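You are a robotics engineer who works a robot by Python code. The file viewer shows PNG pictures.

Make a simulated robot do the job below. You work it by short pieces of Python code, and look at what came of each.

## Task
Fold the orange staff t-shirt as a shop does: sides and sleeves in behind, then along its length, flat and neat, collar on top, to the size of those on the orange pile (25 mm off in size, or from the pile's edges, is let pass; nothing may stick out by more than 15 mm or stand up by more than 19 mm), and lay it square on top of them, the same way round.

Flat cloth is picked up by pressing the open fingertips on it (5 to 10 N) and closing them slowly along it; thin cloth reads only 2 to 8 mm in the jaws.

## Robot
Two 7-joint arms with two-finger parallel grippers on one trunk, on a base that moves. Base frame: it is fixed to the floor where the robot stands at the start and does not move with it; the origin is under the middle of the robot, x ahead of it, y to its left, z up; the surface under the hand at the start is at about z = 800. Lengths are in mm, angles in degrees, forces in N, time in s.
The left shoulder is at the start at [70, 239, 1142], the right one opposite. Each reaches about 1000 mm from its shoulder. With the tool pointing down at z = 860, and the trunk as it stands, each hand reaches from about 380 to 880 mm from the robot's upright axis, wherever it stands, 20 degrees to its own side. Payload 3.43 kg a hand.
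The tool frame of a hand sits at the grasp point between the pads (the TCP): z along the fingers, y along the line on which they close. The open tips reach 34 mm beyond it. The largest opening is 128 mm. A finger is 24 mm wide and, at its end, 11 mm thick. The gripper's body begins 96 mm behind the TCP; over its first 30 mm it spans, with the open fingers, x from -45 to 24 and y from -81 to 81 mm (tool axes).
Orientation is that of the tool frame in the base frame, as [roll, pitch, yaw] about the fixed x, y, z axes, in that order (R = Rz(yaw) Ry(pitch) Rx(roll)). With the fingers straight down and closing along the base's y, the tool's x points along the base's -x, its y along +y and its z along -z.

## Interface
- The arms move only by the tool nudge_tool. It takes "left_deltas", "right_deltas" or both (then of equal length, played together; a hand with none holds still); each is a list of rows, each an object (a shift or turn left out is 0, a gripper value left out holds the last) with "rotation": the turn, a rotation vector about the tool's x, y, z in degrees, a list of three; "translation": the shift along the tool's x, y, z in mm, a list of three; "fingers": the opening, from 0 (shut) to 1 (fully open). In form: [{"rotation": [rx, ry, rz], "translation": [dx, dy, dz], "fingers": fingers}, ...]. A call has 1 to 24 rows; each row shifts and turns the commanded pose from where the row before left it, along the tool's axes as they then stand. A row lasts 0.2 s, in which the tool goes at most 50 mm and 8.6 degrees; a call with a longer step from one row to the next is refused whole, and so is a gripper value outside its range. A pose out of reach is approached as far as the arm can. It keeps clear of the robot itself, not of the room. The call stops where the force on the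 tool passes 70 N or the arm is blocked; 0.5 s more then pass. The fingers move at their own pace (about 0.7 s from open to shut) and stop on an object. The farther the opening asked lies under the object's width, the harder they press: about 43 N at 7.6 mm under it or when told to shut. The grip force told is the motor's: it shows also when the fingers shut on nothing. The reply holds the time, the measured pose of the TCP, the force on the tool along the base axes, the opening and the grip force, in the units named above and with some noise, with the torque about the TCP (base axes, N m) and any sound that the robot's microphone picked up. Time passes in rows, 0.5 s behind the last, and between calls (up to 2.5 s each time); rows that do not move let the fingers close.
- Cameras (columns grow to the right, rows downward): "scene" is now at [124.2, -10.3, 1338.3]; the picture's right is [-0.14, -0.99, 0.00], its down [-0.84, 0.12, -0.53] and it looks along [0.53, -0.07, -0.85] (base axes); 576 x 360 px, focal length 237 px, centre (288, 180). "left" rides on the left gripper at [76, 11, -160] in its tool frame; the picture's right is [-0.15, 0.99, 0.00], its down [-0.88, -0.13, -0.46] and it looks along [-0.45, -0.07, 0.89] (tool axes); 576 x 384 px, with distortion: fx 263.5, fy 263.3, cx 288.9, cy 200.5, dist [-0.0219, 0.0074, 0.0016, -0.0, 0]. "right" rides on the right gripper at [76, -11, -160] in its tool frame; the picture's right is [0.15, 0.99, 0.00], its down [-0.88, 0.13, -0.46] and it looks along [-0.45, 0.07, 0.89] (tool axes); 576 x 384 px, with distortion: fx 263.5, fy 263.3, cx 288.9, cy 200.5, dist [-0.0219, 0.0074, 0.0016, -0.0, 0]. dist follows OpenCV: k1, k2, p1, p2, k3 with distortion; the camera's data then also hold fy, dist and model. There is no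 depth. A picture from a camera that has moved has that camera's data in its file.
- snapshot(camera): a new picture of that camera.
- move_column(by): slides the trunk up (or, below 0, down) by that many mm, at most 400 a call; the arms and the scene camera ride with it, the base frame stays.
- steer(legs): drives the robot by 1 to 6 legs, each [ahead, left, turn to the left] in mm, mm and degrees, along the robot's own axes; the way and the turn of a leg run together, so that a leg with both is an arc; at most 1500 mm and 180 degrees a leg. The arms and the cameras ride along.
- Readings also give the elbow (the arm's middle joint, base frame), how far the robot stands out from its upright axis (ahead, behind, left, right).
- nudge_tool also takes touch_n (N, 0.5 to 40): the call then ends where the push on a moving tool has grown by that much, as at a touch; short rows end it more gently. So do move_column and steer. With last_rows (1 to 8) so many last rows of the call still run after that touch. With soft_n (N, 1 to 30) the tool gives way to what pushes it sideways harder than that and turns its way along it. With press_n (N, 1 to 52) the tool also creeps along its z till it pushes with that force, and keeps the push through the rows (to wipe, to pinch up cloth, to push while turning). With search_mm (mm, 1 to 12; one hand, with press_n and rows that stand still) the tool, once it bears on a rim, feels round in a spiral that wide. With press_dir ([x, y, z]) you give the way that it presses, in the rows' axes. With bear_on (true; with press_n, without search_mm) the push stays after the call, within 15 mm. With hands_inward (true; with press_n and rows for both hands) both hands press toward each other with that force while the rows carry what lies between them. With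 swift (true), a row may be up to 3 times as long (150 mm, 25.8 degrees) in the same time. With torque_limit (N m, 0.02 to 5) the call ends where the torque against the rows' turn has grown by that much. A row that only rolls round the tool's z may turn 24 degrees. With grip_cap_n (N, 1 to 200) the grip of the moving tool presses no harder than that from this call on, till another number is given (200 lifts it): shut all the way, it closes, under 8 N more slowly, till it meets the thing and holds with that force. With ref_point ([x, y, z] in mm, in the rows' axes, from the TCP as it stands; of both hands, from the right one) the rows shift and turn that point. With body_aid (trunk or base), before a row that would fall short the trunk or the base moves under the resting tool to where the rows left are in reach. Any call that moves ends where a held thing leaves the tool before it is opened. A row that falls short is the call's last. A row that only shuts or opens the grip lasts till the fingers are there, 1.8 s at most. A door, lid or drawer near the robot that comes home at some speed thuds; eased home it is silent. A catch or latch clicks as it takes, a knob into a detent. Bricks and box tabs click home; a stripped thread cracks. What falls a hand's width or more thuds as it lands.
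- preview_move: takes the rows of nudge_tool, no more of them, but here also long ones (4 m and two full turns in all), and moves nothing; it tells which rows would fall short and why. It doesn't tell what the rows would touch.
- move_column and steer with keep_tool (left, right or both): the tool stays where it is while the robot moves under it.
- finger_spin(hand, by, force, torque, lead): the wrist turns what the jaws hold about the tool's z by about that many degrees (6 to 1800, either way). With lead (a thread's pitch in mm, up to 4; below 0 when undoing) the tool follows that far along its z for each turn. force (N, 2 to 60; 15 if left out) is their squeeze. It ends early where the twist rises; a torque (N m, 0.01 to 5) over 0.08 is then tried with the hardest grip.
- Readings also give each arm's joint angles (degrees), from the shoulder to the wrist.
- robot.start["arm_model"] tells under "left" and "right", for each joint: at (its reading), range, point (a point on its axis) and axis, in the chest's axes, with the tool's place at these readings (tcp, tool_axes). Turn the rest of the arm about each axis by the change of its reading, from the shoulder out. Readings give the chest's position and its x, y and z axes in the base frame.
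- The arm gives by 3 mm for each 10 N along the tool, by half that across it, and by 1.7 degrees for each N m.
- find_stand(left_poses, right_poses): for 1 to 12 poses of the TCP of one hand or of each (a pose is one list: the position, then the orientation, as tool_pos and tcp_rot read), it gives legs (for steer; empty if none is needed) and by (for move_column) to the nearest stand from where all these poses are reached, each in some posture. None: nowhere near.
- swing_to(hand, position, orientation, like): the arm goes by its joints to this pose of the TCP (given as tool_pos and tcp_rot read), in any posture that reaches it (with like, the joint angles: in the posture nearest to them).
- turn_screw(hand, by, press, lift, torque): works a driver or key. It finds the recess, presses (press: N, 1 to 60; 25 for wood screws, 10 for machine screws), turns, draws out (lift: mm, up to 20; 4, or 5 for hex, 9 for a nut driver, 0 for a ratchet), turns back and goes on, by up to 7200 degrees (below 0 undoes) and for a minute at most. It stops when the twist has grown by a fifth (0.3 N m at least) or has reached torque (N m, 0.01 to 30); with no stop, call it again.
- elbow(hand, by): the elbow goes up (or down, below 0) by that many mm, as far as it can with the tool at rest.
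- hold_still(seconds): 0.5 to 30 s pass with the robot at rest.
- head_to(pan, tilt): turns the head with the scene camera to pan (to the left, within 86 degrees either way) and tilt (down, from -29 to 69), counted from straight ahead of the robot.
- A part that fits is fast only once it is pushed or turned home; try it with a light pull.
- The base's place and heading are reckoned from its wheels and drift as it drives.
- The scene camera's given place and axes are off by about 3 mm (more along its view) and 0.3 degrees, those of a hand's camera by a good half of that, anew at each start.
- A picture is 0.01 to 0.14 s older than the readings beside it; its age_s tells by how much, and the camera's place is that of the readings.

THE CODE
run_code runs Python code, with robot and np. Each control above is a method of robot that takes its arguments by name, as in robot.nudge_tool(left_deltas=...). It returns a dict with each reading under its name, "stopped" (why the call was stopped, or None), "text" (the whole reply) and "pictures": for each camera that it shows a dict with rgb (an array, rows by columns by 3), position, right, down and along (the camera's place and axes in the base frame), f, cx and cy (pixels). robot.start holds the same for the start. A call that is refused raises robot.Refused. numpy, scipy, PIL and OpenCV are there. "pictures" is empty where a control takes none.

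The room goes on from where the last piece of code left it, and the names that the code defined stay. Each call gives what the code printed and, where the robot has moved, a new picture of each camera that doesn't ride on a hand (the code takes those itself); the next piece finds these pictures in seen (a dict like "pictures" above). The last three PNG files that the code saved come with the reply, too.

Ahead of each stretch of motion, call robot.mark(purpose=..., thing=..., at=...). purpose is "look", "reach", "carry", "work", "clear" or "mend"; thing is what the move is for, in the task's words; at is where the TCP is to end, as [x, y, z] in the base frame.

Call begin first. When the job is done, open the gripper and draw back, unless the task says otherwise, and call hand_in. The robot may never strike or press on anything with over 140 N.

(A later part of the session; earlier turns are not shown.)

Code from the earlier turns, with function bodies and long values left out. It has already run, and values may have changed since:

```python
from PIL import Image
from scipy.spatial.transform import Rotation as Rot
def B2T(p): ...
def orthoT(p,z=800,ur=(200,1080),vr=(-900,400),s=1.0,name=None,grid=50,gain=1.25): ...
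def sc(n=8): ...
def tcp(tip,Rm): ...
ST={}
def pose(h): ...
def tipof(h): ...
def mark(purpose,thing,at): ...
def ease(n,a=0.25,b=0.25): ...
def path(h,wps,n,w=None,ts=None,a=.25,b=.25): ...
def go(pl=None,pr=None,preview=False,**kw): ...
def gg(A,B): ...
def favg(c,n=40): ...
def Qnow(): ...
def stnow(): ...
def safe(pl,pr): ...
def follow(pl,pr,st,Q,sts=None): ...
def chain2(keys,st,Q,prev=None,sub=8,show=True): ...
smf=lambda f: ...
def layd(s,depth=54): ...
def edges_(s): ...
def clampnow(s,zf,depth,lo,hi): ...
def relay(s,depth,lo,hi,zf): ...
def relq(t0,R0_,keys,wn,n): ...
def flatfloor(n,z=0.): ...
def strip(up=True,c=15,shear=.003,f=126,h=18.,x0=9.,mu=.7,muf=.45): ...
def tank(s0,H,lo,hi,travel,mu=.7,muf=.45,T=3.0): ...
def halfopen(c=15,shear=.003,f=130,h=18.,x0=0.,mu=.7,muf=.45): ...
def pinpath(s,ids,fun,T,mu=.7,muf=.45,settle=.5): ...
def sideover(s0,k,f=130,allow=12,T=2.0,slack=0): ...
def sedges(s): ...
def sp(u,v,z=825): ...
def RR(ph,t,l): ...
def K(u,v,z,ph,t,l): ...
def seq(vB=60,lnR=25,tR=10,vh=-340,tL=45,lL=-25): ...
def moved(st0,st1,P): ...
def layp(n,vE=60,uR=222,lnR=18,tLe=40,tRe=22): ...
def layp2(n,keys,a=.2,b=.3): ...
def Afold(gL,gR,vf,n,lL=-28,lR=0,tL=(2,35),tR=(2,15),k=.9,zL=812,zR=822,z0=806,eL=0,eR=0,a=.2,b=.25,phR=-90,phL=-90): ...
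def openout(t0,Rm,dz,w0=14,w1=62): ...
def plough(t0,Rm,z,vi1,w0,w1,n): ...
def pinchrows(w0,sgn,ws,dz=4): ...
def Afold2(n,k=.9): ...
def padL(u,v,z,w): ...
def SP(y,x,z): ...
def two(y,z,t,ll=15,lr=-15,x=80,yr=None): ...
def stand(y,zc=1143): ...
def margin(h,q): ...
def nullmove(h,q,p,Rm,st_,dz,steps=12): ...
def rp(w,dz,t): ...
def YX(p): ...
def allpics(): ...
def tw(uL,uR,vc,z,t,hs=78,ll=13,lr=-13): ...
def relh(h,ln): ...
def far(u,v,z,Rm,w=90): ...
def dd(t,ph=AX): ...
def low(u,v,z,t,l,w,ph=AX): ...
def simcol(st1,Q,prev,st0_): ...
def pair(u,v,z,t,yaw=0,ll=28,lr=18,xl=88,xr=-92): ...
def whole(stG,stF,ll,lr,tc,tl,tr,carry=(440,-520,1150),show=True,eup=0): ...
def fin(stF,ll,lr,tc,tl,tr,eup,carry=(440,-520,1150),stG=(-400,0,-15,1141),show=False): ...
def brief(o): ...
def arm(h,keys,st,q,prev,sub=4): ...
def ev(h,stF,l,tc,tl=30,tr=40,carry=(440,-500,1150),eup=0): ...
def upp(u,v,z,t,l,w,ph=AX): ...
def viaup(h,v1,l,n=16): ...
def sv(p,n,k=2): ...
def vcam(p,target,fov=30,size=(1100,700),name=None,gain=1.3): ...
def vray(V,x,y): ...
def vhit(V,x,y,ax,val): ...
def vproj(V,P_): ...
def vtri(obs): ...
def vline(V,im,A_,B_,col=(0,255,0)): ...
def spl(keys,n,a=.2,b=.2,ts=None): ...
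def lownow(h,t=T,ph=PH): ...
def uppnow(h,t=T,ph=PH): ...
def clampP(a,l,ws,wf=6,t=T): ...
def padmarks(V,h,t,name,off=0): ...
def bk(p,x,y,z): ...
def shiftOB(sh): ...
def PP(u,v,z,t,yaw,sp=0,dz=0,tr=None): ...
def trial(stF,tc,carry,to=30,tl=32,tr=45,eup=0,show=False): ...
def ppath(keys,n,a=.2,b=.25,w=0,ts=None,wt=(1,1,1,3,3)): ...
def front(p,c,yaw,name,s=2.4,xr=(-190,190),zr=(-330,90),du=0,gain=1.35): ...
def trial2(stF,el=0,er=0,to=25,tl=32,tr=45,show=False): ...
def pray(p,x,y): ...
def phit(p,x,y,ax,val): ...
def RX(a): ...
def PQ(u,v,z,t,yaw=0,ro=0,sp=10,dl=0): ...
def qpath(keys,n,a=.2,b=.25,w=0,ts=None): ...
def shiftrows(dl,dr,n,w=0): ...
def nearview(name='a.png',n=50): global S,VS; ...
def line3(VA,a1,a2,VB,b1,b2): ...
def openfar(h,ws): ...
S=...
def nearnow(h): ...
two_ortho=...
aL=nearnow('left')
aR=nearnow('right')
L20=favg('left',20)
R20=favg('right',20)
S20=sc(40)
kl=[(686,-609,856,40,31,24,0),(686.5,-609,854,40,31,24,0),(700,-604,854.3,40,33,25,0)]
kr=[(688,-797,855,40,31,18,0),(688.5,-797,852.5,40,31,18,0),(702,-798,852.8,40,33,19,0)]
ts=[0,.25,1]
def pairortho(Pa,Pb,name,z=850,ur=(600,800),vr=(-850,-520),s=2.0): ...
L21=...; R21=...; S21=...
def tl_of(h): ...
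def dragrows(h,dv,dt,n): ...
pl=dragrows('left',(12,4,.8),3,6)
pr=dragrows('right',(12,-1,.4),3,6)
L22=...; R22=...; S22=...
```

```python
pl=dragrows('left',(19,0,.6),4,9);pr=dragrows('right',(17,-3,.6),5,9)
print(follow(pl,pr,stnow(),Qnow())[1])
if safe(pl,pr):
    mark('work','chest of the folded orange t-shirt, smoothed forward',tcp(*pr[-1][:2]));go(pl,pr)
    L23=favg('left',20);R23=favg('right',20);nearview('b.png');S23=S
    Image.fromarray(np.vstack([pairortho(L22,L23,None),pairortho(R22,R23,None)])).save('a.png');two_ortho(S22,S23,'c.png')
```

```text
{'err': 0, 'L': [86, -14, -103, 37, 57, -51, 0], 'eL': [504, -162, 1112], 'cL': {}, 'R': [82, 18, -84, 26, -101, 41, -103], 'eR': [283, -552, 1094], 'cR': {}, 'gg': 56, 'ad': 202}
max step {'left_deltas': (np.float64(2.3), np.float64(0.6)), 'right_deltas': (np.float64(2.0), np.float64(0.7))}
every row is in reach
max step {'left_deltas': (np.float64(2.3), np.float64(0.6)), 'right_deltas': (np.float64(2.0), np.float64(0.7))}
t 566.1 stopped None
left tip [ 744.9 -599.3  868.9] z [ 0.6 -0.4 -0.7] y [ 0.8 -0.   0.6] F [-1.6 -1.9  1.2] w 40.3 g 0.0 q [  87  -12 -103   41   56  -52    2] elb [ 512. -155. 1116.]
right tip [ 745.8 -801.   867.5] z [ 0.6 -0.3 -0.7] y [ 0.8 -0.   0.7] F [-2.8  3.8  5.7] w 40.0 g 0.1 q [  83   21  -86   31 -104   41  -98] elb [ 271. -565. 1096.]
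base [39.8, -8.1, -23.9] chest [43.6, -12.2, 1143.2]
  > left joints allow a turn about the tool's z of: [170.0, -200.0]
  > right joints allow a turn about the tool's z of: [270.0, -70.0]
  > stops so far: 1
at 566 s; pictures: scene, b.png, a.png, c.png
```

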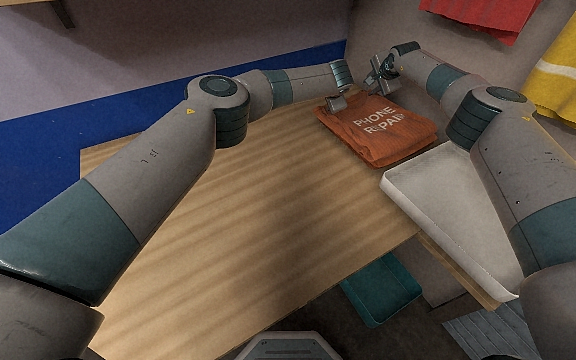

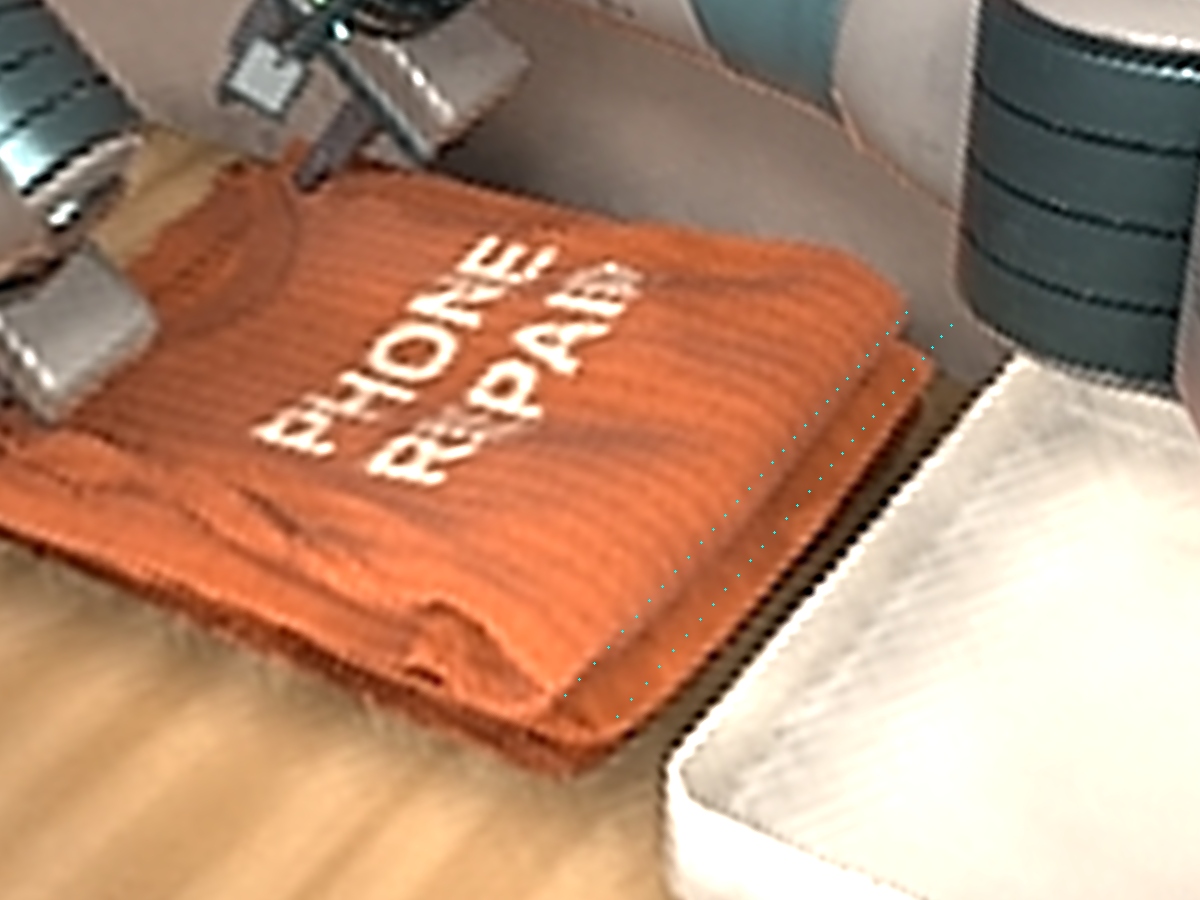

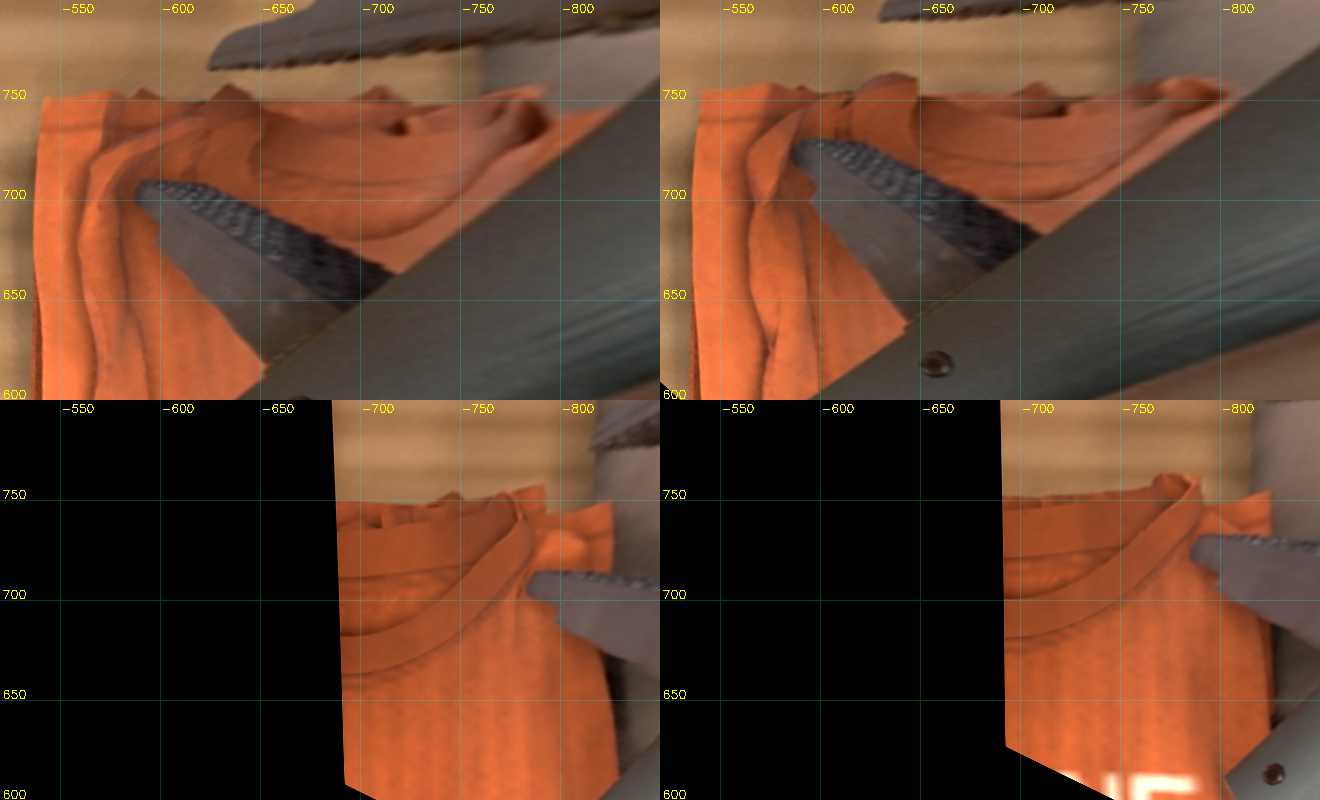

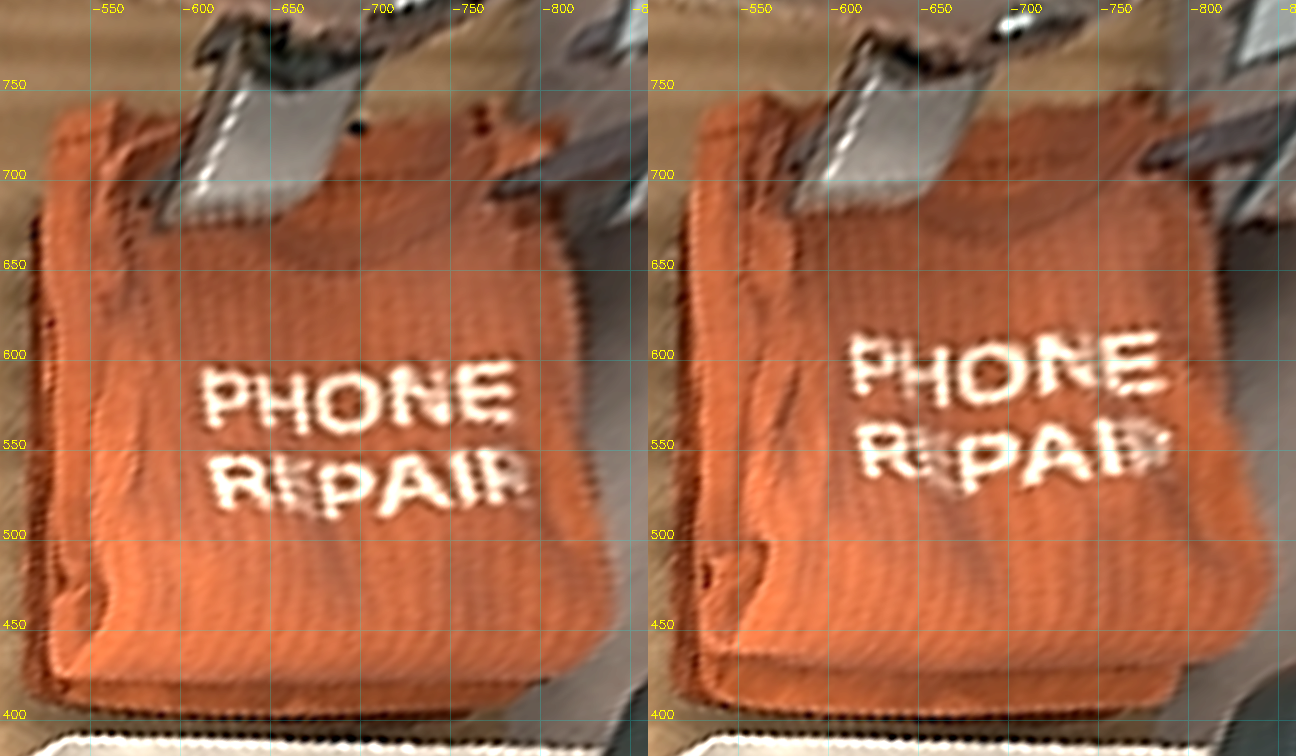

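```python
tL,tR=tipof('left'),tipof('right');RL,RRt=pose('left')[1],pose('right')[1]
pl=path('left',[(tL+[-3,0,22],RL),((690,-600,945),RR(0,28,22)),((620,-595,985),RR(0,15,16))],14,w=[40,40,36,30,24,18,12,12,12,12,12,12,12,12])
pr=path('right',[(tR+[-3,2,22],RRt),((660,-775,935),RR(0,32,20)),((500,-735,975),RR(0,15,18))],14,w=[40,40,36,30,24,18,12,12,12,12,12,12,12,12])
print(follow(pl,pr,stnow(),Qnow())[1])
if safe(pl,pr):
    mark('reach','fold end of the orange t-shirt, to press it flat',tcp(*pr[-1][:2]));go(pl,pr)
    L24=favg('left',30);R24=favg('right',30);S24=sc(50)
    orthoT(L24,858,(380,820),(-880,-500),2.4,'a.png',gain=1.9);orthoT(R24,858,(380,820),(-880,-500),2.4,'b.png',gain=1.9);orthoT(S24,858,(380,820),(-880,-500),2.4,'c.png',gain=1.7)
    print([np.round(B2T(p['position'])) for p in(L24,R24,S24)])
```

```text
{'err': 0, 'L': [97, -23, -87, 24, 82, -78, -14], 'eL': [449, -201, 1196], 'cL': {}, 'R': [100, 47, -95, 85, -103, 82, -79], 'eR': [96, -663, 1199], 'cR': {'wrist-red': 36, 'fore-red': 35, 'grip-red': 24, 'elbow-yellow': 43}, 'gg': 2, 'ad': 177}
max step {'left_deltas': (np.float64(16.6), np.float64(2.7)), 'right_deltas': (np.float64(28.6), np.float64(2.5))}
every row is in reach
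max step {'left_deltas': (np.float64(16.6), np.float64(2.7)), 'right_deltas': (np.float64(28.6), np.float64(2.5))}
t 570.6 stopped None
left tip [ 620.7 -595.3  983.9] z [ 0.2 -0.3 -0.9] y [1.  0.  0.3] F [-0.3 -2.6 -1.2] w 12.6 g 0.1 q [ 98 -20 -87  30  81 -78 -10] elb [ 464. -191. 1199.]
right tip [ 500.  -735.1  972.5] z [ 0.2 -0.3 -0.9] y [ 1.  -0.   0.3] F [1.1 2.1 2.3] w 12.2 g 0.1 q [ 101   48  -94   87 -104   82  -78] elb [  92. -666. 1199.]
base [39.7, -8.1, -23.9] chest [43.5, -13.2, 1143.4]
  > left joints allow a turn about the tool's z of: [160.0, -180.0]
  > right joints allow a turn about the tool's z of: [250.0, -90.0]
  > stops so far: 1
[array([ 588., -469., 1146.]), array([ 446., -603., 1124.]), array([ 150.,  -86., 1350.])]
at 571 s; pictures: scene, a.png, b.png, c.png
```

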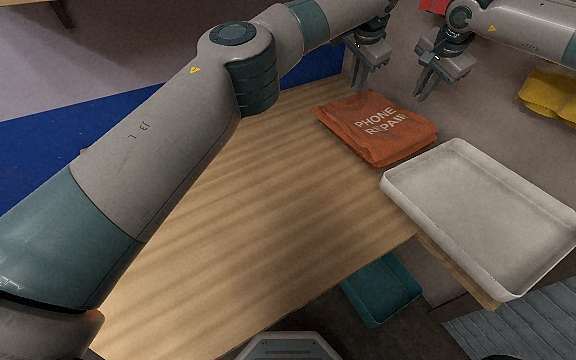

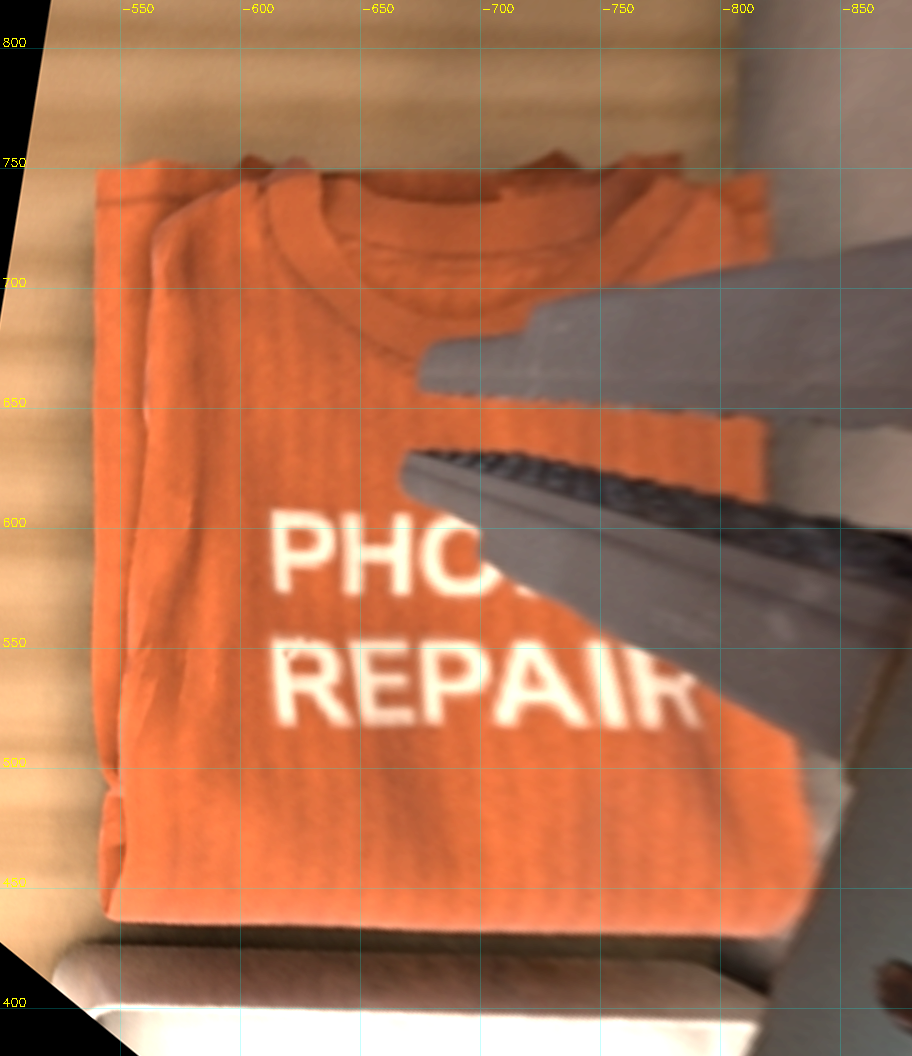

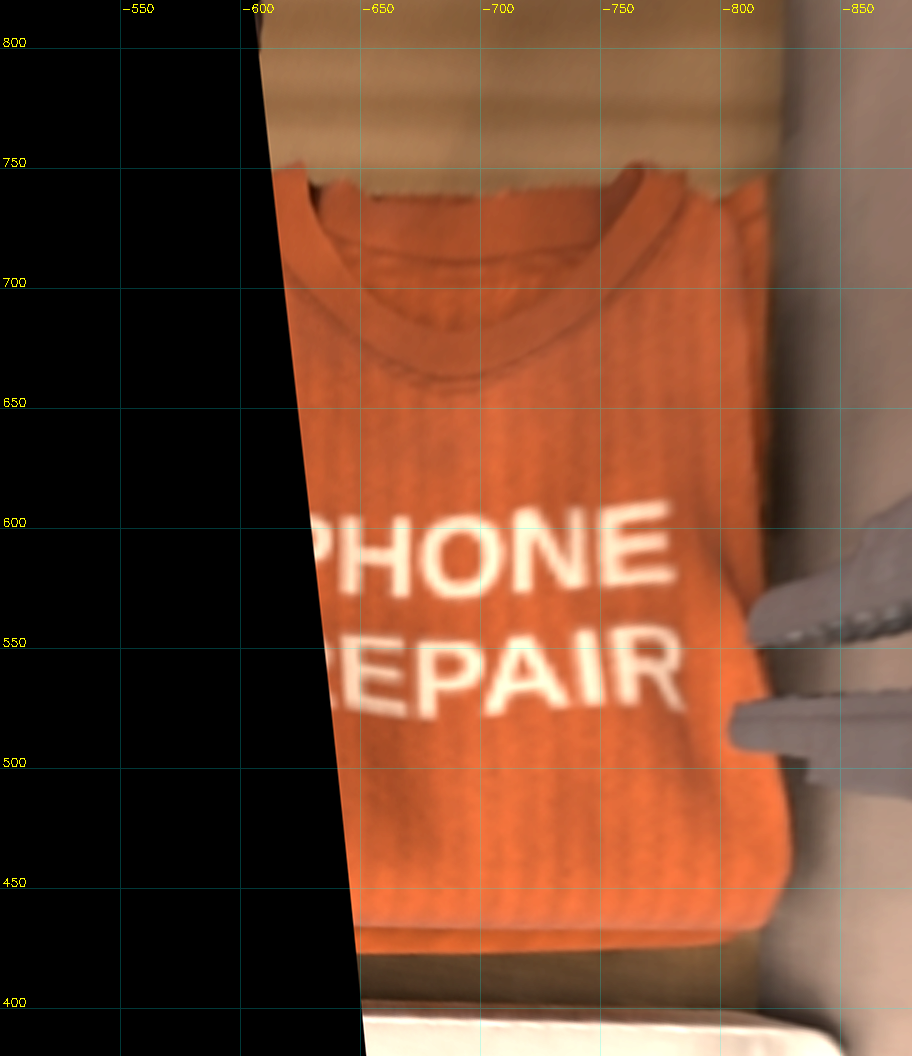

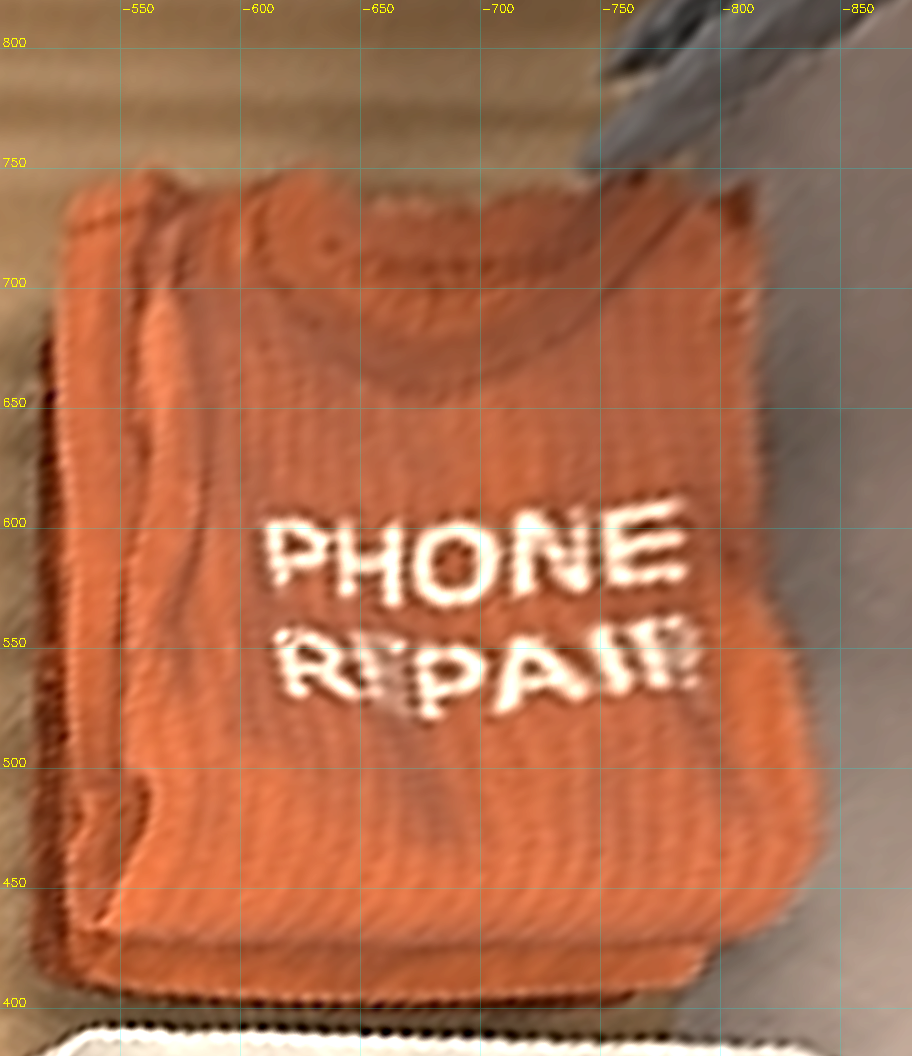

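```python
st_=stnow();Qc=Qnow()
print('gg now',gg((tipof('left'),pose('left')[1]),(tipof('right'),pose('right')[1])))
TU=48
def U2(u,z,t,w,dv=0,ll=26,lr=12): return low(u,-598+dv,z,t,ll,w,0),low(u,-768+dv,z,t,lr,w,0)
keys=[('via',K(560,-575,960,0,25,24),K(470,-760,950,0,28,15)),('pre',*U2(415,875,TU,50)),('nose',*U2(442,848,TU,50)),('shut',*U2(444,848,TU,9)),('pull',*U2(412,860,22,9,-7)),('up',*U2(400,900,22,50,-7))]
Q,pv,o=chain2(keys,st_,Qc,sub=6)
print()
for stN in[(60,-115,-23,1143),(55,-100,-25,1143),(60,-80,-22,1143)]:
    tgt=(K(728,-590,905,0,8,24),K(728,-785,905,0,8,14));pre=(moved(stN,st_,tgt[0]),moved(stN,st_,tgt[1]))
    Q2,pv2,o=chain2([('pre',*pre)],st_,Q,pv,show=False)
    Q3,pv3,o2=chain2([('pinch',K(728,-590,850,0,8,24),K(728,-785,850,0,8,14)),('pull',K(760,-578,870,0,20,24),K(760,-785,870,0,20,14)),('out',K(800,-578,865,0,35,24),K(800,-785,865,0,35,14))],stN,Q2,tgt,show=False)
    print(stN,np.round(pre[0][0]),np.round(pre[1][0]));[print('   ',x) for x in o+o2]
```

```text
gg now 2
via err=0 L=[97, -9, -94, 69, 67, -72, 18] eL=[529, -135, 1194] cL={} R=[95, 60, -92, 94, -106, 66, -79] eR=[10, -682, 1165] cR={'grip-red': 19, 'elbow-yellow': 27, 'upper-yellow': 30, 'wrist-red': 28, 'grip-yellow': 11, 'fore-yellow': 34, 'wrist-yellow': 40} gg=2 ad=188
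pre err=33 L=[90, -23, -105, 76, 42, -87, 38] eL=[451, -204, 1139] cL={'grip-tray': 43} R=[82, 74, -92, 103, -115, 35, -73] eR=[-97, -676, 1123] cR={'grip-red': 19, 'wrist-red': 35, 'grip-yellow': 0, 'wrist-yellow': -1, 'fore-yellow': 12, 'elbow-yellow': 35, 'upper-yellow': 38, 'grip-tray': 43} gg=54 ad=233
nose err=18 L=[85, -22, -104, 74, 36, -86, 34] eL=[453, -200, 1103] cL={'grip-tray': 28} R=[79, 70, -92, 100, -118, 33, -71] eR=[-67, -680, 1111] cR={'grip-yellow': 0, 'wrist-yellow': 0, 'fore-yellow': 12, 'grip-tray': 33} gg=54 ad=233
shut err=4 L=[83, -23, -104, 74, 34, -87, 35] eL=[447, -202, 1088] cL={'grip-tray': 14} R=[78, 71, -93, 100, -120, 31, -70] eR=[-76, -679, 1107] cR={'grip-yellow': 12, 'wrist-yellow': 7, 'fore-yellow': 12, 'grip-tray': 14} gg=54 ad=233
pull err=0 L=[81, -18, -89, 73, 49, -80, 29] eL=[474, -183, 1085] cL={'grip-tray': 10} R=[90, 63, -96, 93, -104, 63, -84] eR=[-17, -684, 1141] cR={'grip-yellow': 0, 'wrist-yellow': -4, 'fore-yellow': 5, 'grip-tray': 10, 'elbow-yellow': 38, 'upper-yellow': 41} gg=54 ad=233
up err=0 L=[85, -18, -86, 73, 53, -82, 27] eL=[479, -183, 1113] cL={'grip-tray': 15} R=[94, 63, -94, 93, -101, 68, -86] eR=[-12, -683, 1158] cR={'grip-yellow': 0, 'wrist-yellow': 1, 'fore-yellow': 5, 'elbow-yellow': 35, 'upper-yellow': 38, 'grip-tray': 16, 'wrist-red': 28, 'fore-red': 36, 'grip-red': 21, 'grip-red2': 40} gg=54 ad=233

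(60, -115, -23, 1143) [ 640. -570.  905.] [ 615. -763.  905.]
    {'err': 0, 'L': [85, -8, -75, 44, 74, -72, -18], 'eL': [537, -130, 1114], 'cL': {}, 'R': [93, 20, -96, 34, -97, 80, -97], 'eR': [274, -564, 1164], 'cR': {'grip-red': 21, 'wrist-red': 14, 'fore-red': 17, 'grip-yellow': 0, 'wrist-yellow': 23, 'fore-yellow': 12, 'elbow-yellow': 27, 'upper-yellow': 30, 'grip-red2': 42}, 'gg': 55, 'ad': 233}
    {'err': 0, 'L': [80, -8, -76, 44, 72, -68, -19], 'eL': [565, -167, 1083], 'cL': {}, 'R': [89, 20, -97, 34, -97, 75, -97], 'eR': [366, -631, 1133], 'cR': {'wrist-shelf': 42, 'fore-shelf': 41, 'wrist-red': 37, 'fore-red': 24}, 'gg': 68, 'ad': 233}
    {'err': 0, 'L': [82, -4, -81, 53, 63, -66, -12], 'eL': [582, -143, 1091], 'cL': {}, 'R': [89, 26, -95, 45, -100, 66, -88], 'eR': [338, -663, 1138], 'cR': {'wrist-red': 30, 'fore-red': 22}, 'gg': 69, 'ad': 235}
    {'err': 0, 'L': [82, -3, -88, 57, 49, -60, -5], 'eL': [584, -139, 1084], 'cL': {}, 'R': [86, 30, -94, 52, -107, 50, -79], 'eR': [316, -683, 1117], 'cR': {'wrist-red': 31, 'fore-red': 23, 'elbow-yellow': 24, 'upper-yellow': 27, 'fore-yellow': 41}, 'gg': 79, 'ad': 250}
(55, -100, -25, 1143) [ 662. -564.  905.] [ 644. -758.  905.]
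    {'err': 3, 'L': [85, -8, -74, 41, 74, -72, -19], 'eL': [537, -130, 1117], 'cL': {}, 'R': [92, 9, -95, 12, -95, 78, -110], 'eR': [329, -502, 1156], 'cR': {'grip-red': 21, 'wrist-red': 14, 'fore-red': 18, 'grip-yellow': 0, 'wrist-yellow': 25, 'fore-yellow': 13, 'elbow-yellow': 27, 'upper-yellow': 30, 'grip-red2': 43}, 'gg': 55, 'ad': 213}
    {'err': 4, 'L': [81, -8, -76, 40, 73, -68, -20], 'eL': [558, -170, 1086], 'cL': {}, 'R': [88, 9, -96, 12, -94, 74, -109], 'eR': [389, -561, 1125], 'cR': {'wrist-shelf': 42, 'fore-shelf': 42, 'wrist-red': 37, 'fore-red': 31}, 'gg': 68, 'ad': 213}
    {'err': 1, 'L': [82, -4, -81, 51, 64, -65, -13], 'eL': [578, -145, 1092], 'cL': {}, 'R': [89, 19, -96, 33, -96, 64, -96], 'eR': [348, -621, 1136], 'cR': {'wrist-red': 30, 'fore-red': 26}, 'gg': 69, 'ad': 216}
    {'err': 0, 'L': [82, -3, -87, 54, 49, -60, -6], 'eL': [579, -140, 1085], 'cL': {}, 'R': [86, 24, -95, 43, -101, 48, -86], 'eR': [321, -649, 1116], 'cR': {'wrist-red': 31, 'fore-red': 27}, 'gg': 79, 'ad': 244}
(60, -80, -22, 1143) [ 625. -615.  905.] [ 596. -808.  905.]
    {'err': 0, 'L': [87, -21, -72, 20, 76, -69, -31], 'eL': [464, -195, 1136], 'cL': {}, 'R': [92, 18, -96, 21, -95, 78, -107], 'eR': [287, -552, 1159], 'cR': {'grip-red': 21, 'wrist-red': -12, 'fore-red': -8, 'grip-yellow': 0, 'wrist-yellow': 17, 'fore-yellow': 7, 'elbow-yellow': 27, 'upper-yellow': 30, 'grip-red2': 14, 'wrist-red2': 23, 'fore-red2': 34, 'grip-wall': 39}, 'gg': 55, 'ad': 219}
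    {'err': 0, 'L': [83, -22, -73, 17, 75, -65, -33], 'eL': [500, -203, 1108], 'cL': {}, 'R': [88, 17, -96, 20, -96, 74, -107], 'eR': [387, -575, 1128], 'cR': {'wrist-shelf': 42, 'fore-shelf': 41, 'wrist-red': 37, 'fore-red': 29}, 'gg': 68, 'ad': 218}
    {'err': 0, 'L': [83, -13, -80, 38, 66, -63, -19], 'eL': [544, -157, 1100], 'cL': {}, 'R': [89, 26, -95, 37, -98, 65, -96], 'eR': [347, -624, 1135], 'cR': {'wrist-red': 30, 'fore-red': 26}, 'gg': 69, 'ad': 223}
    {'err': 0, 'L': [82, -12, -88, 42, 52, -56, -11], 'eL': [548, -149, 1090], 'cL': {}, 'R': [86, 30, -93, 45, -102, 48, -87], 'eR': [321, -647, 1115], 'cR': {'wrist-red': 31, 'fore-red': 27}, 'gg': 79, 'ad': 244}
at 571 s; pictures: none, as the robot has not moved
```

```python
Lw=K(640,-505,935,0,15,24)
for lr in(0,10):
    keys=[('via',K(630,-545,965,0,15,20),K(465,-720,950,0,25,14)),('pre',Lw,low(417,-686,872,TU,lr,50,0)),('nose',Lw,low(442,-686,847,TU,lr,50,0)),('shut',Lw,low(444,-686,847,TU,lr,9,0)),('pull',Lw,low(412,-693,860,22,lr,9,0)),('up',Lw,low(400,-693,900,22,lr,50,0))]
    Q,pv,o=chain2(keys,st_,Qc,sub=6);print()
```

```text
via err=0 L=[95, -5, -88, 57, 78, -75, 2] eL=[548, -116, 1185] cL={} R=[96, 59, -92, 99, -105, 71, -74] eR=[18, -681, 1171] cR={'elbow-yellow': 27, 'upper-yellow': 30, 'fore-yellow': 44, 'grip-yellow': 43} gg=13 ad=197
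pre err=0 L=[92, 4, -89, 72, 74, -70, 8] eL=[591, -57, 1163] cL={} R=[81, 74, -91, 108, -100, 34, -83] eR=[-101, -676, 1122] cR={'grip-yellow': 41, 'fore-yellow': 37, 'elbow-yellow': 33, 'upper-yellow': 36, 'wrist-yellow': 39, 'grip-tray': 42} gg=108 ad=321
nose err=0 L=[92, 4, -89, 72, 74, -70, 8] eL=[591, -57, 1163] cL={} R=[79, 71, -92, 105, -103, 32, -82] eR=[-74, -679, 1112] cR={'grip-yellow': 41, 'wrist-yellow': 39, 'fore-yellow': 37, 'grip-tray': 33} gg=199 ad=449
shut err=0 L=[92, 4, -89, 72, 74, -70, 8] eL=[591, -57, 1163] cL={} R=[78, 72, -93, 105, -104, 30, -82] eR=[-83, -678, 1108] cR={'grip-yellow': 44, 'wrist-yellow': 39, 'fore-yellow': 37, 'grip-tray': 14} gg=201 ad=451
pull err=0 L=[92, 4, -89, 72, 74, -70, 8] eL=[591, -57, 1163] cL={} R=[89, 64, -94, 98, -93, 63, -86] eR=[-22, -684, 1139] cR={'grip-yellow': 34, 'wrist-yellow': 32, 'fore-yellow': 30, 'grip-tray': 11, 'elbow-yellow': 40, 'upper-yellow': 43} gg=173 ad=401
up err=0 L=[92, 4, -89, 72, 74, -70, 8] eL=[591, -57, 1163] cL={} R=[93, 63, -92, 97, -90, 69, -86] eR=[-16, -683, 1156] cR={'grip-yellow': 34, 'wrist-yellow': 32, 'fore-yellow': 31, 'elbow-yellow': 37, 'upper-yellow': 40, 'grip-tray': 18} gg=170 ad=392

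via err=0 L=[95, -5, -88, 57, 78, -75, 2] eL=[548, -116, 1185] cL={} R=[96, 59, -92, 99, -105, 71, -74] eR=[18, -681, 1171] cR={'elbow-yellow': 27, 'upper-yellow': 30, 'fore-yellow': 44, 'grip-yellow': 43} gg=13 ad=197
pre err=0 L=[92, 4, -89, 72, 74, -70, 8] eL=[591, -57, 1163] cL={} R=[81, 74, -92, 116, -127, 40, -58] eR=[-96, -676, 1120] cR={'fore-yellow': 44, 'elbow-yellow': 32, 'upper-yellow': 35, 'grip-tray': 42} gg=104 ad=315
nose err=0 L=[92, 4, -89, 72, 74, -70, 8] eL=[591, -57, 1163] cL={} R=[79, 70, -92, 112, -130, 38, -55] eR=[-68, -680, 1109] cR={'grip-tray': 32} gg=177 ad=419
shut err=0 L=[92, 4, -89, 72, 74, -70, 8] eL=[591, -57, 1163] cL={} R=[77, 71, -93, 113, -133, 37, -54] eR=[-78, -678, 1105] cR={'grip-tray': 13} gg=180 ad=421
pull err=0 L=[92, 4, -89, 72, 74, -70, 8] eL=[591, -57, 1163] cL={} R=[90, 63, -96, 106, -107, 65, -72] eR=[-18, -684, 1143] cR={'grip-tray': 10, 'elbow-yellow': 38, 'upper-yellow': 41} gg=154 ad=367
up err=0 L=[92, 4, -89, 72, 74, -70, 8] eL=[591, -57, 1163] cL={} R=[94, 63, -95, 105, -103, 70, -73] eR=[-13, -683, 1160] cR={'elbow-yellow': 36, 'upper-yellow': 39, 'grip-tray': 16} gg=146 ad=356
at 571 s; pictures: none, as the robot has not moved
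```

```python
Lw=K(630,-520,950,0,15,22)
pl=path('left',[K(625,-550,972,0,15,19),Lw],14,w=12,a=.05,b=.6)
n=14;ws=list(np.linspace(16,50,7))+[50]*7
pr=path('right',[K(468,-712,950,0,27,13),low(420,-688,878,46,6,50,0)[:2],low(428,-686,850,TU,5,50,0)[:2]],n,w=ws,a=.3,b=.35)
r=follow(pl,pr,stnow(),Qnow())[1];print(r,[gg(x,y) for x,y in zip(pl,pr)][:6])
if safe(pl,pr) and min(r['cR'].values())>10:
    mark('reach','fold end of the orange t-shirt',tcp(*pr[-1][:2]));go(pl,pr)
    L25=favg('left',30);R25=favg('right',30);S25=sc(40)
    VR=vcam(R25,(450,-700,852),64,(1100,800),name='a.png',gain=1.7);VL=vcam(L25,(580,-640,850),76,(1200,800),name='b.png',gain=1.7);print(VR['C'],VL['C'])
```

```text
{'err': 0, 'L': [94, 1, -89, 67, 76, -73, 7], 'eL': [575, -81, 1175], 'cL': {}, 'R': [79, 72, -93, 110, -117, 34, -68], 'eR': [-87, -678, 1114], 'cR': {'elbow-yellow': 28, 'upper-yellow': 31, 'fore-yellow': 44, 'grip-tray': 27}, 'gg': 9, 'ad': 189} [9, 18, 35, 55, 75, 95]
max step {'left_deltas': (np.float64(8.4), np.float64(0.6)), 'right_deltas': (np.float64(13.9), np.float64(3.6))}
every row is in reach
max step {'left_deltas': (np.float64(8.4), np.float64(0.6)), 'right_deltas': (np.float64(13.9), np.float64(3.6))}
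t 574.0 stopped None
left tip [ 628.5 -518.7  950. ] z [ 0.2 -0.4 -0.9] y [1.  0.  0.3] F [ 0.  -2.2 -0.7] w 12.6 g 0.0 q [ 95   2 -89  70  76 -72   8] elb [ 578.  -75. 1179.]
right tip [ 444.2 -686.7  868.6] z [ 0.7 -0.1 -0.7] y [0.7 0.  0.7] F [-1.2  3.   3. ] w 50.0 g 0.0 q [  82   73  -94  111 -118   34  -67] elb [ -89. -678. 1117.]
base [39.7, -8.1, -23.9] chest [42.8, -12.8, 1142.3]
  > left joints allow a turn about the tool's z of: [180.0, -170.0]
  > right joints allow a turn about the tool's z of: [250.0, -110.0]
  > stops so far: 1
[ 297.9 -594.8  985. ] [ 599.9 -375.7 1098.7]
at 574 s; pictures: scene, a.png, b.png
```

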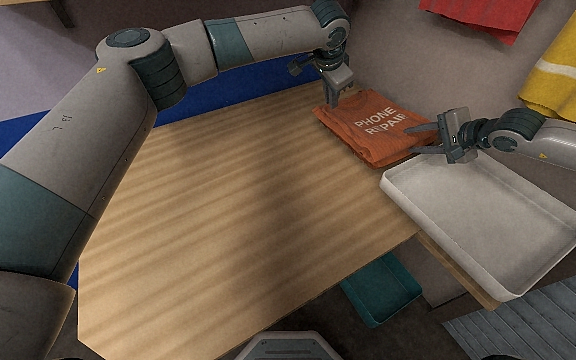

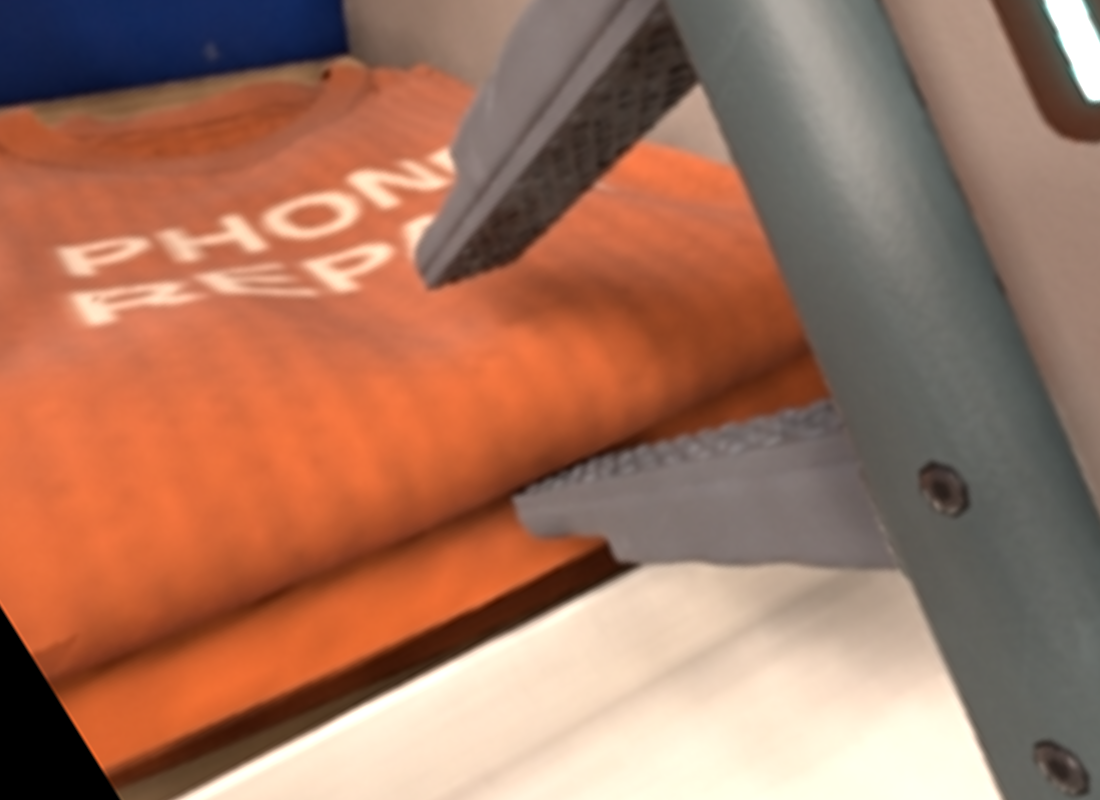

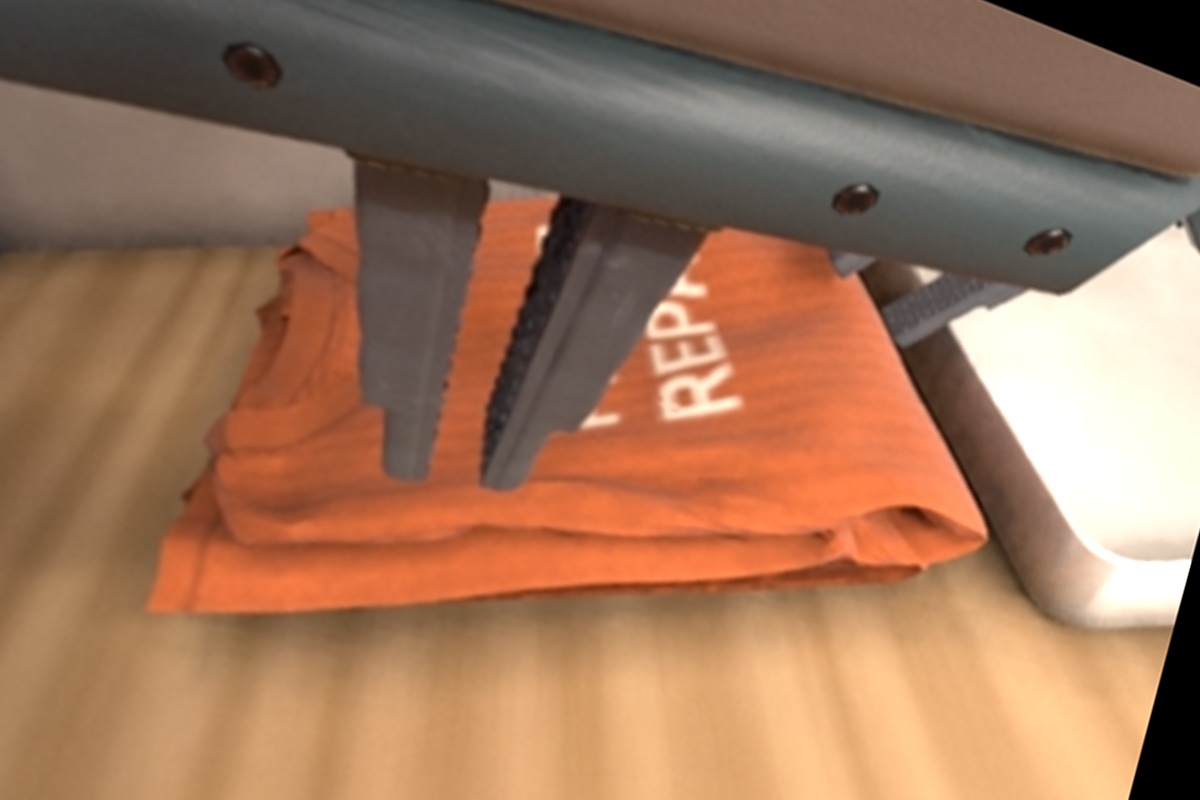

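```python
def tang(V,x,y): 
    return [np.round(vhit(V,x,y,2,z),1).tolist() for z in(837,845,855,865)]
print('under (right cam)',tang(VR,500,495),tang(VR,250,603),tang(VR,750,375))
print('top (left cam)',tang(VL,897,340),tang(VL,940,432),tang(VL,983,525))
print('pile near edge',tang(VR,400,640))
print('lower tip',nearnow('right'),np.round(vproj(VR,nearnow('right')+[0,12,0])))
VS=vcam(S25,(470,-580,850),16,(1000,700),name='a.png',gain=1.8);VL2=vcam(L25,(475,-560,850),26,(1000,700),name='b.png',gain=1.8)
```

```text
under (right cam) [[440.8, -678.4, 837.0], [433.0, -673.9, 845.0], [423.4, -668.2, 855.0], [413.7, -662.6, 865.0]] [[442.0, -614.9, 837.0], [434.2, -613.9, 845.0], [424.5, -612.5, 855.0], [414.7, -611.1, 865.0]] [[443.6, -768.5, 837.0], [435.7, -759.1, 845.0], [425.9, -747.4, 855.0], [416.0, -735.6, 865.0]]
top (left cam) [[414.5, -689.2, 837.0], [420.2, -679.6, 845.0], [427.3, -667.6, 855.0], [434.3, -655.6, 865.0]] [[419.0, -619.4, 837.0], [424.5, -611.9, 845.0], [431.4, -602.6, 855.0], [438.3, -593.3, 865.0]] [[422.7, -564.3, 837.0], [428.1, -558.5, 845.0], [434.9, -551.3, 855.0], [441.7, -544.1, 865.0]]
pile near edge [[414.4, -637.3, 837.0], [408.1, -635.0, 845.0], [400.2, -632.1, 855.0], [392.3, -629.3, 865.0]]
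lower tip [ 427.4 -686.7  850.1] [515. 490.]
at 574 s; pictures: a.png, b.png
```

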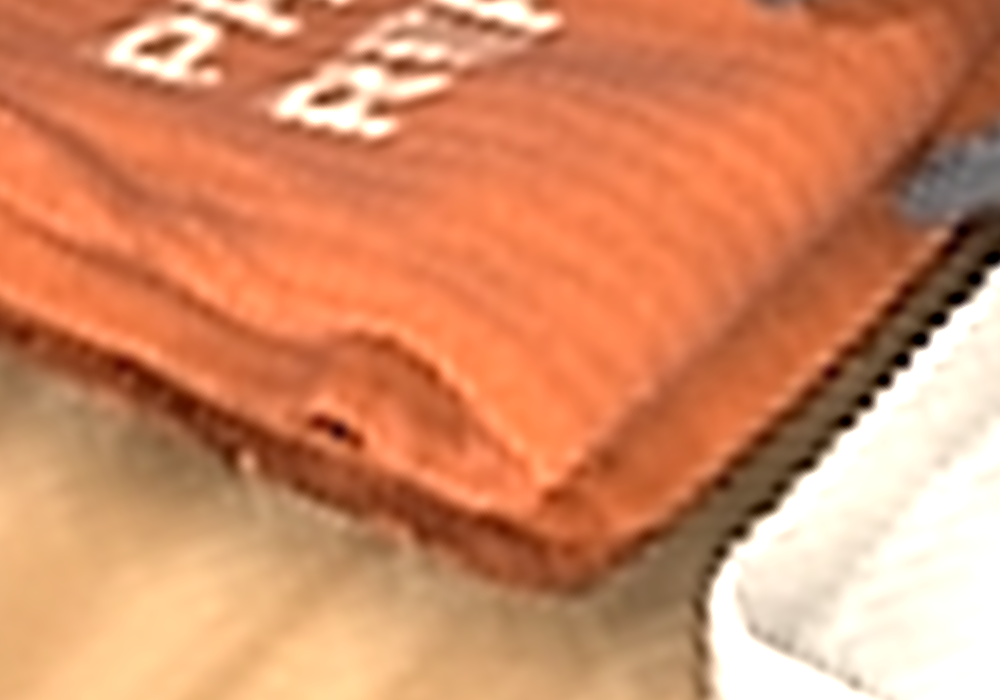

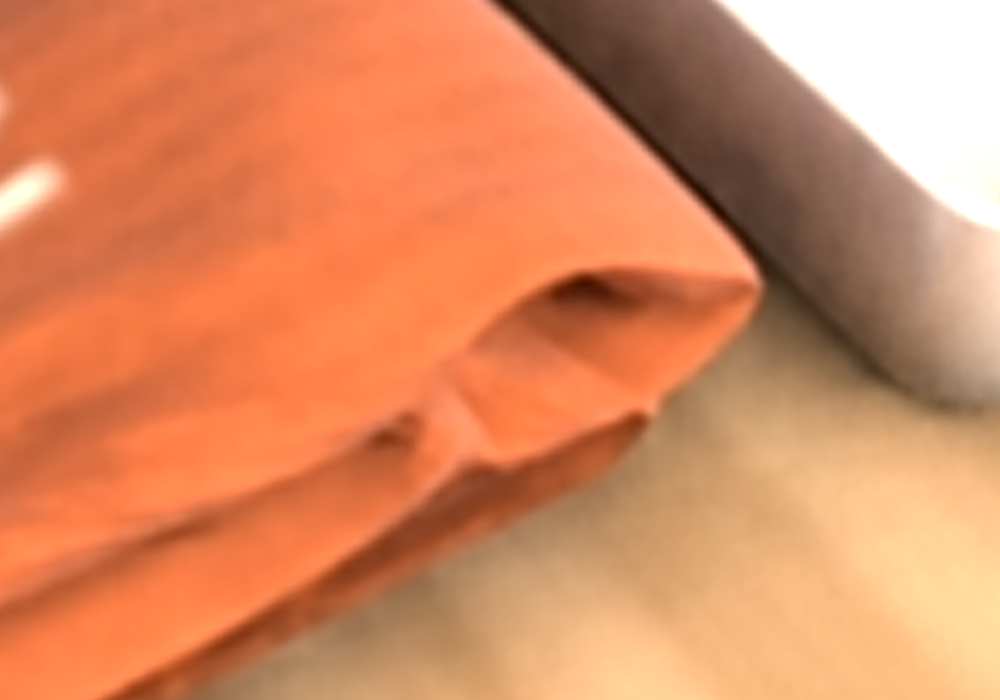

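```python
a=nearnow('right');TU=50
ks=[(428,847,42,49),(429,845.5,34,50),(432,845,30,50),(437,845,29,50),(441,845.3,27,50),(442.5,846,23,50),(443.5,847,19,50),(444.5,848,15,50),(445.5,849,11,50),(446,849.5,8,50),(446,849.5,7,50),(446,849.5,7,50)]
pr=[low(u,-686,z,t,5,w,0) for u,z,w,t in ks];pr+=[(pr[-1][0],pr[-1][1],0)]*2
if safe(None,pr):
    mark('reach','fold end of the orange t-shirt',tcp(*pr[-1][:2]));go(None,pr)
    L26=favg('left',20);R26=favg('right',20);S26=sc(30)
    VR=vcam(R26,(450,-700,852),64,(1100,800),name='a.png',gain=1.7);VL=vcam(L26,(580,-640,850),76,(1200,800),name='b.png',gain=1.7)
```

```text
max step {'right_deltas': (np.float64(7.0), np.float64(1.2))}
every row is in reach
max step {'right_deltas': (np.float64(7.0), np.float64(1.2))}
t 578.7 stopped None
left tip [ 629.1 -518.   949.6] z [ 0.2 -0.4 -0.9] y [1.  0.  0.3] F [ 0.  -2.5 -1.7] w 12.6 g 0.1 q [ 95   2 -89  70  76 -72   8] elb [ 578.  -75. 1178.]
right tip [ 448.1 -685.8  851.7] z [ 0.8 -0.1 -0.6] y [ 0.6 -0.   0.8] F [-0.5  3.6  2.9] w 4.1 g 43.2 q [  78   72  -93  111 -124   30  -62] elb [ -89. -678. 1107.]
base [39.7, -8.1, -23.9] chest [42.8, -12.7, 1142.3]
  > right joints allow a turn about the tool's z of: [250.0, -150.0]
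  > stops so far: 1
at 579 s; pictures: scene, a.png, b.png
```

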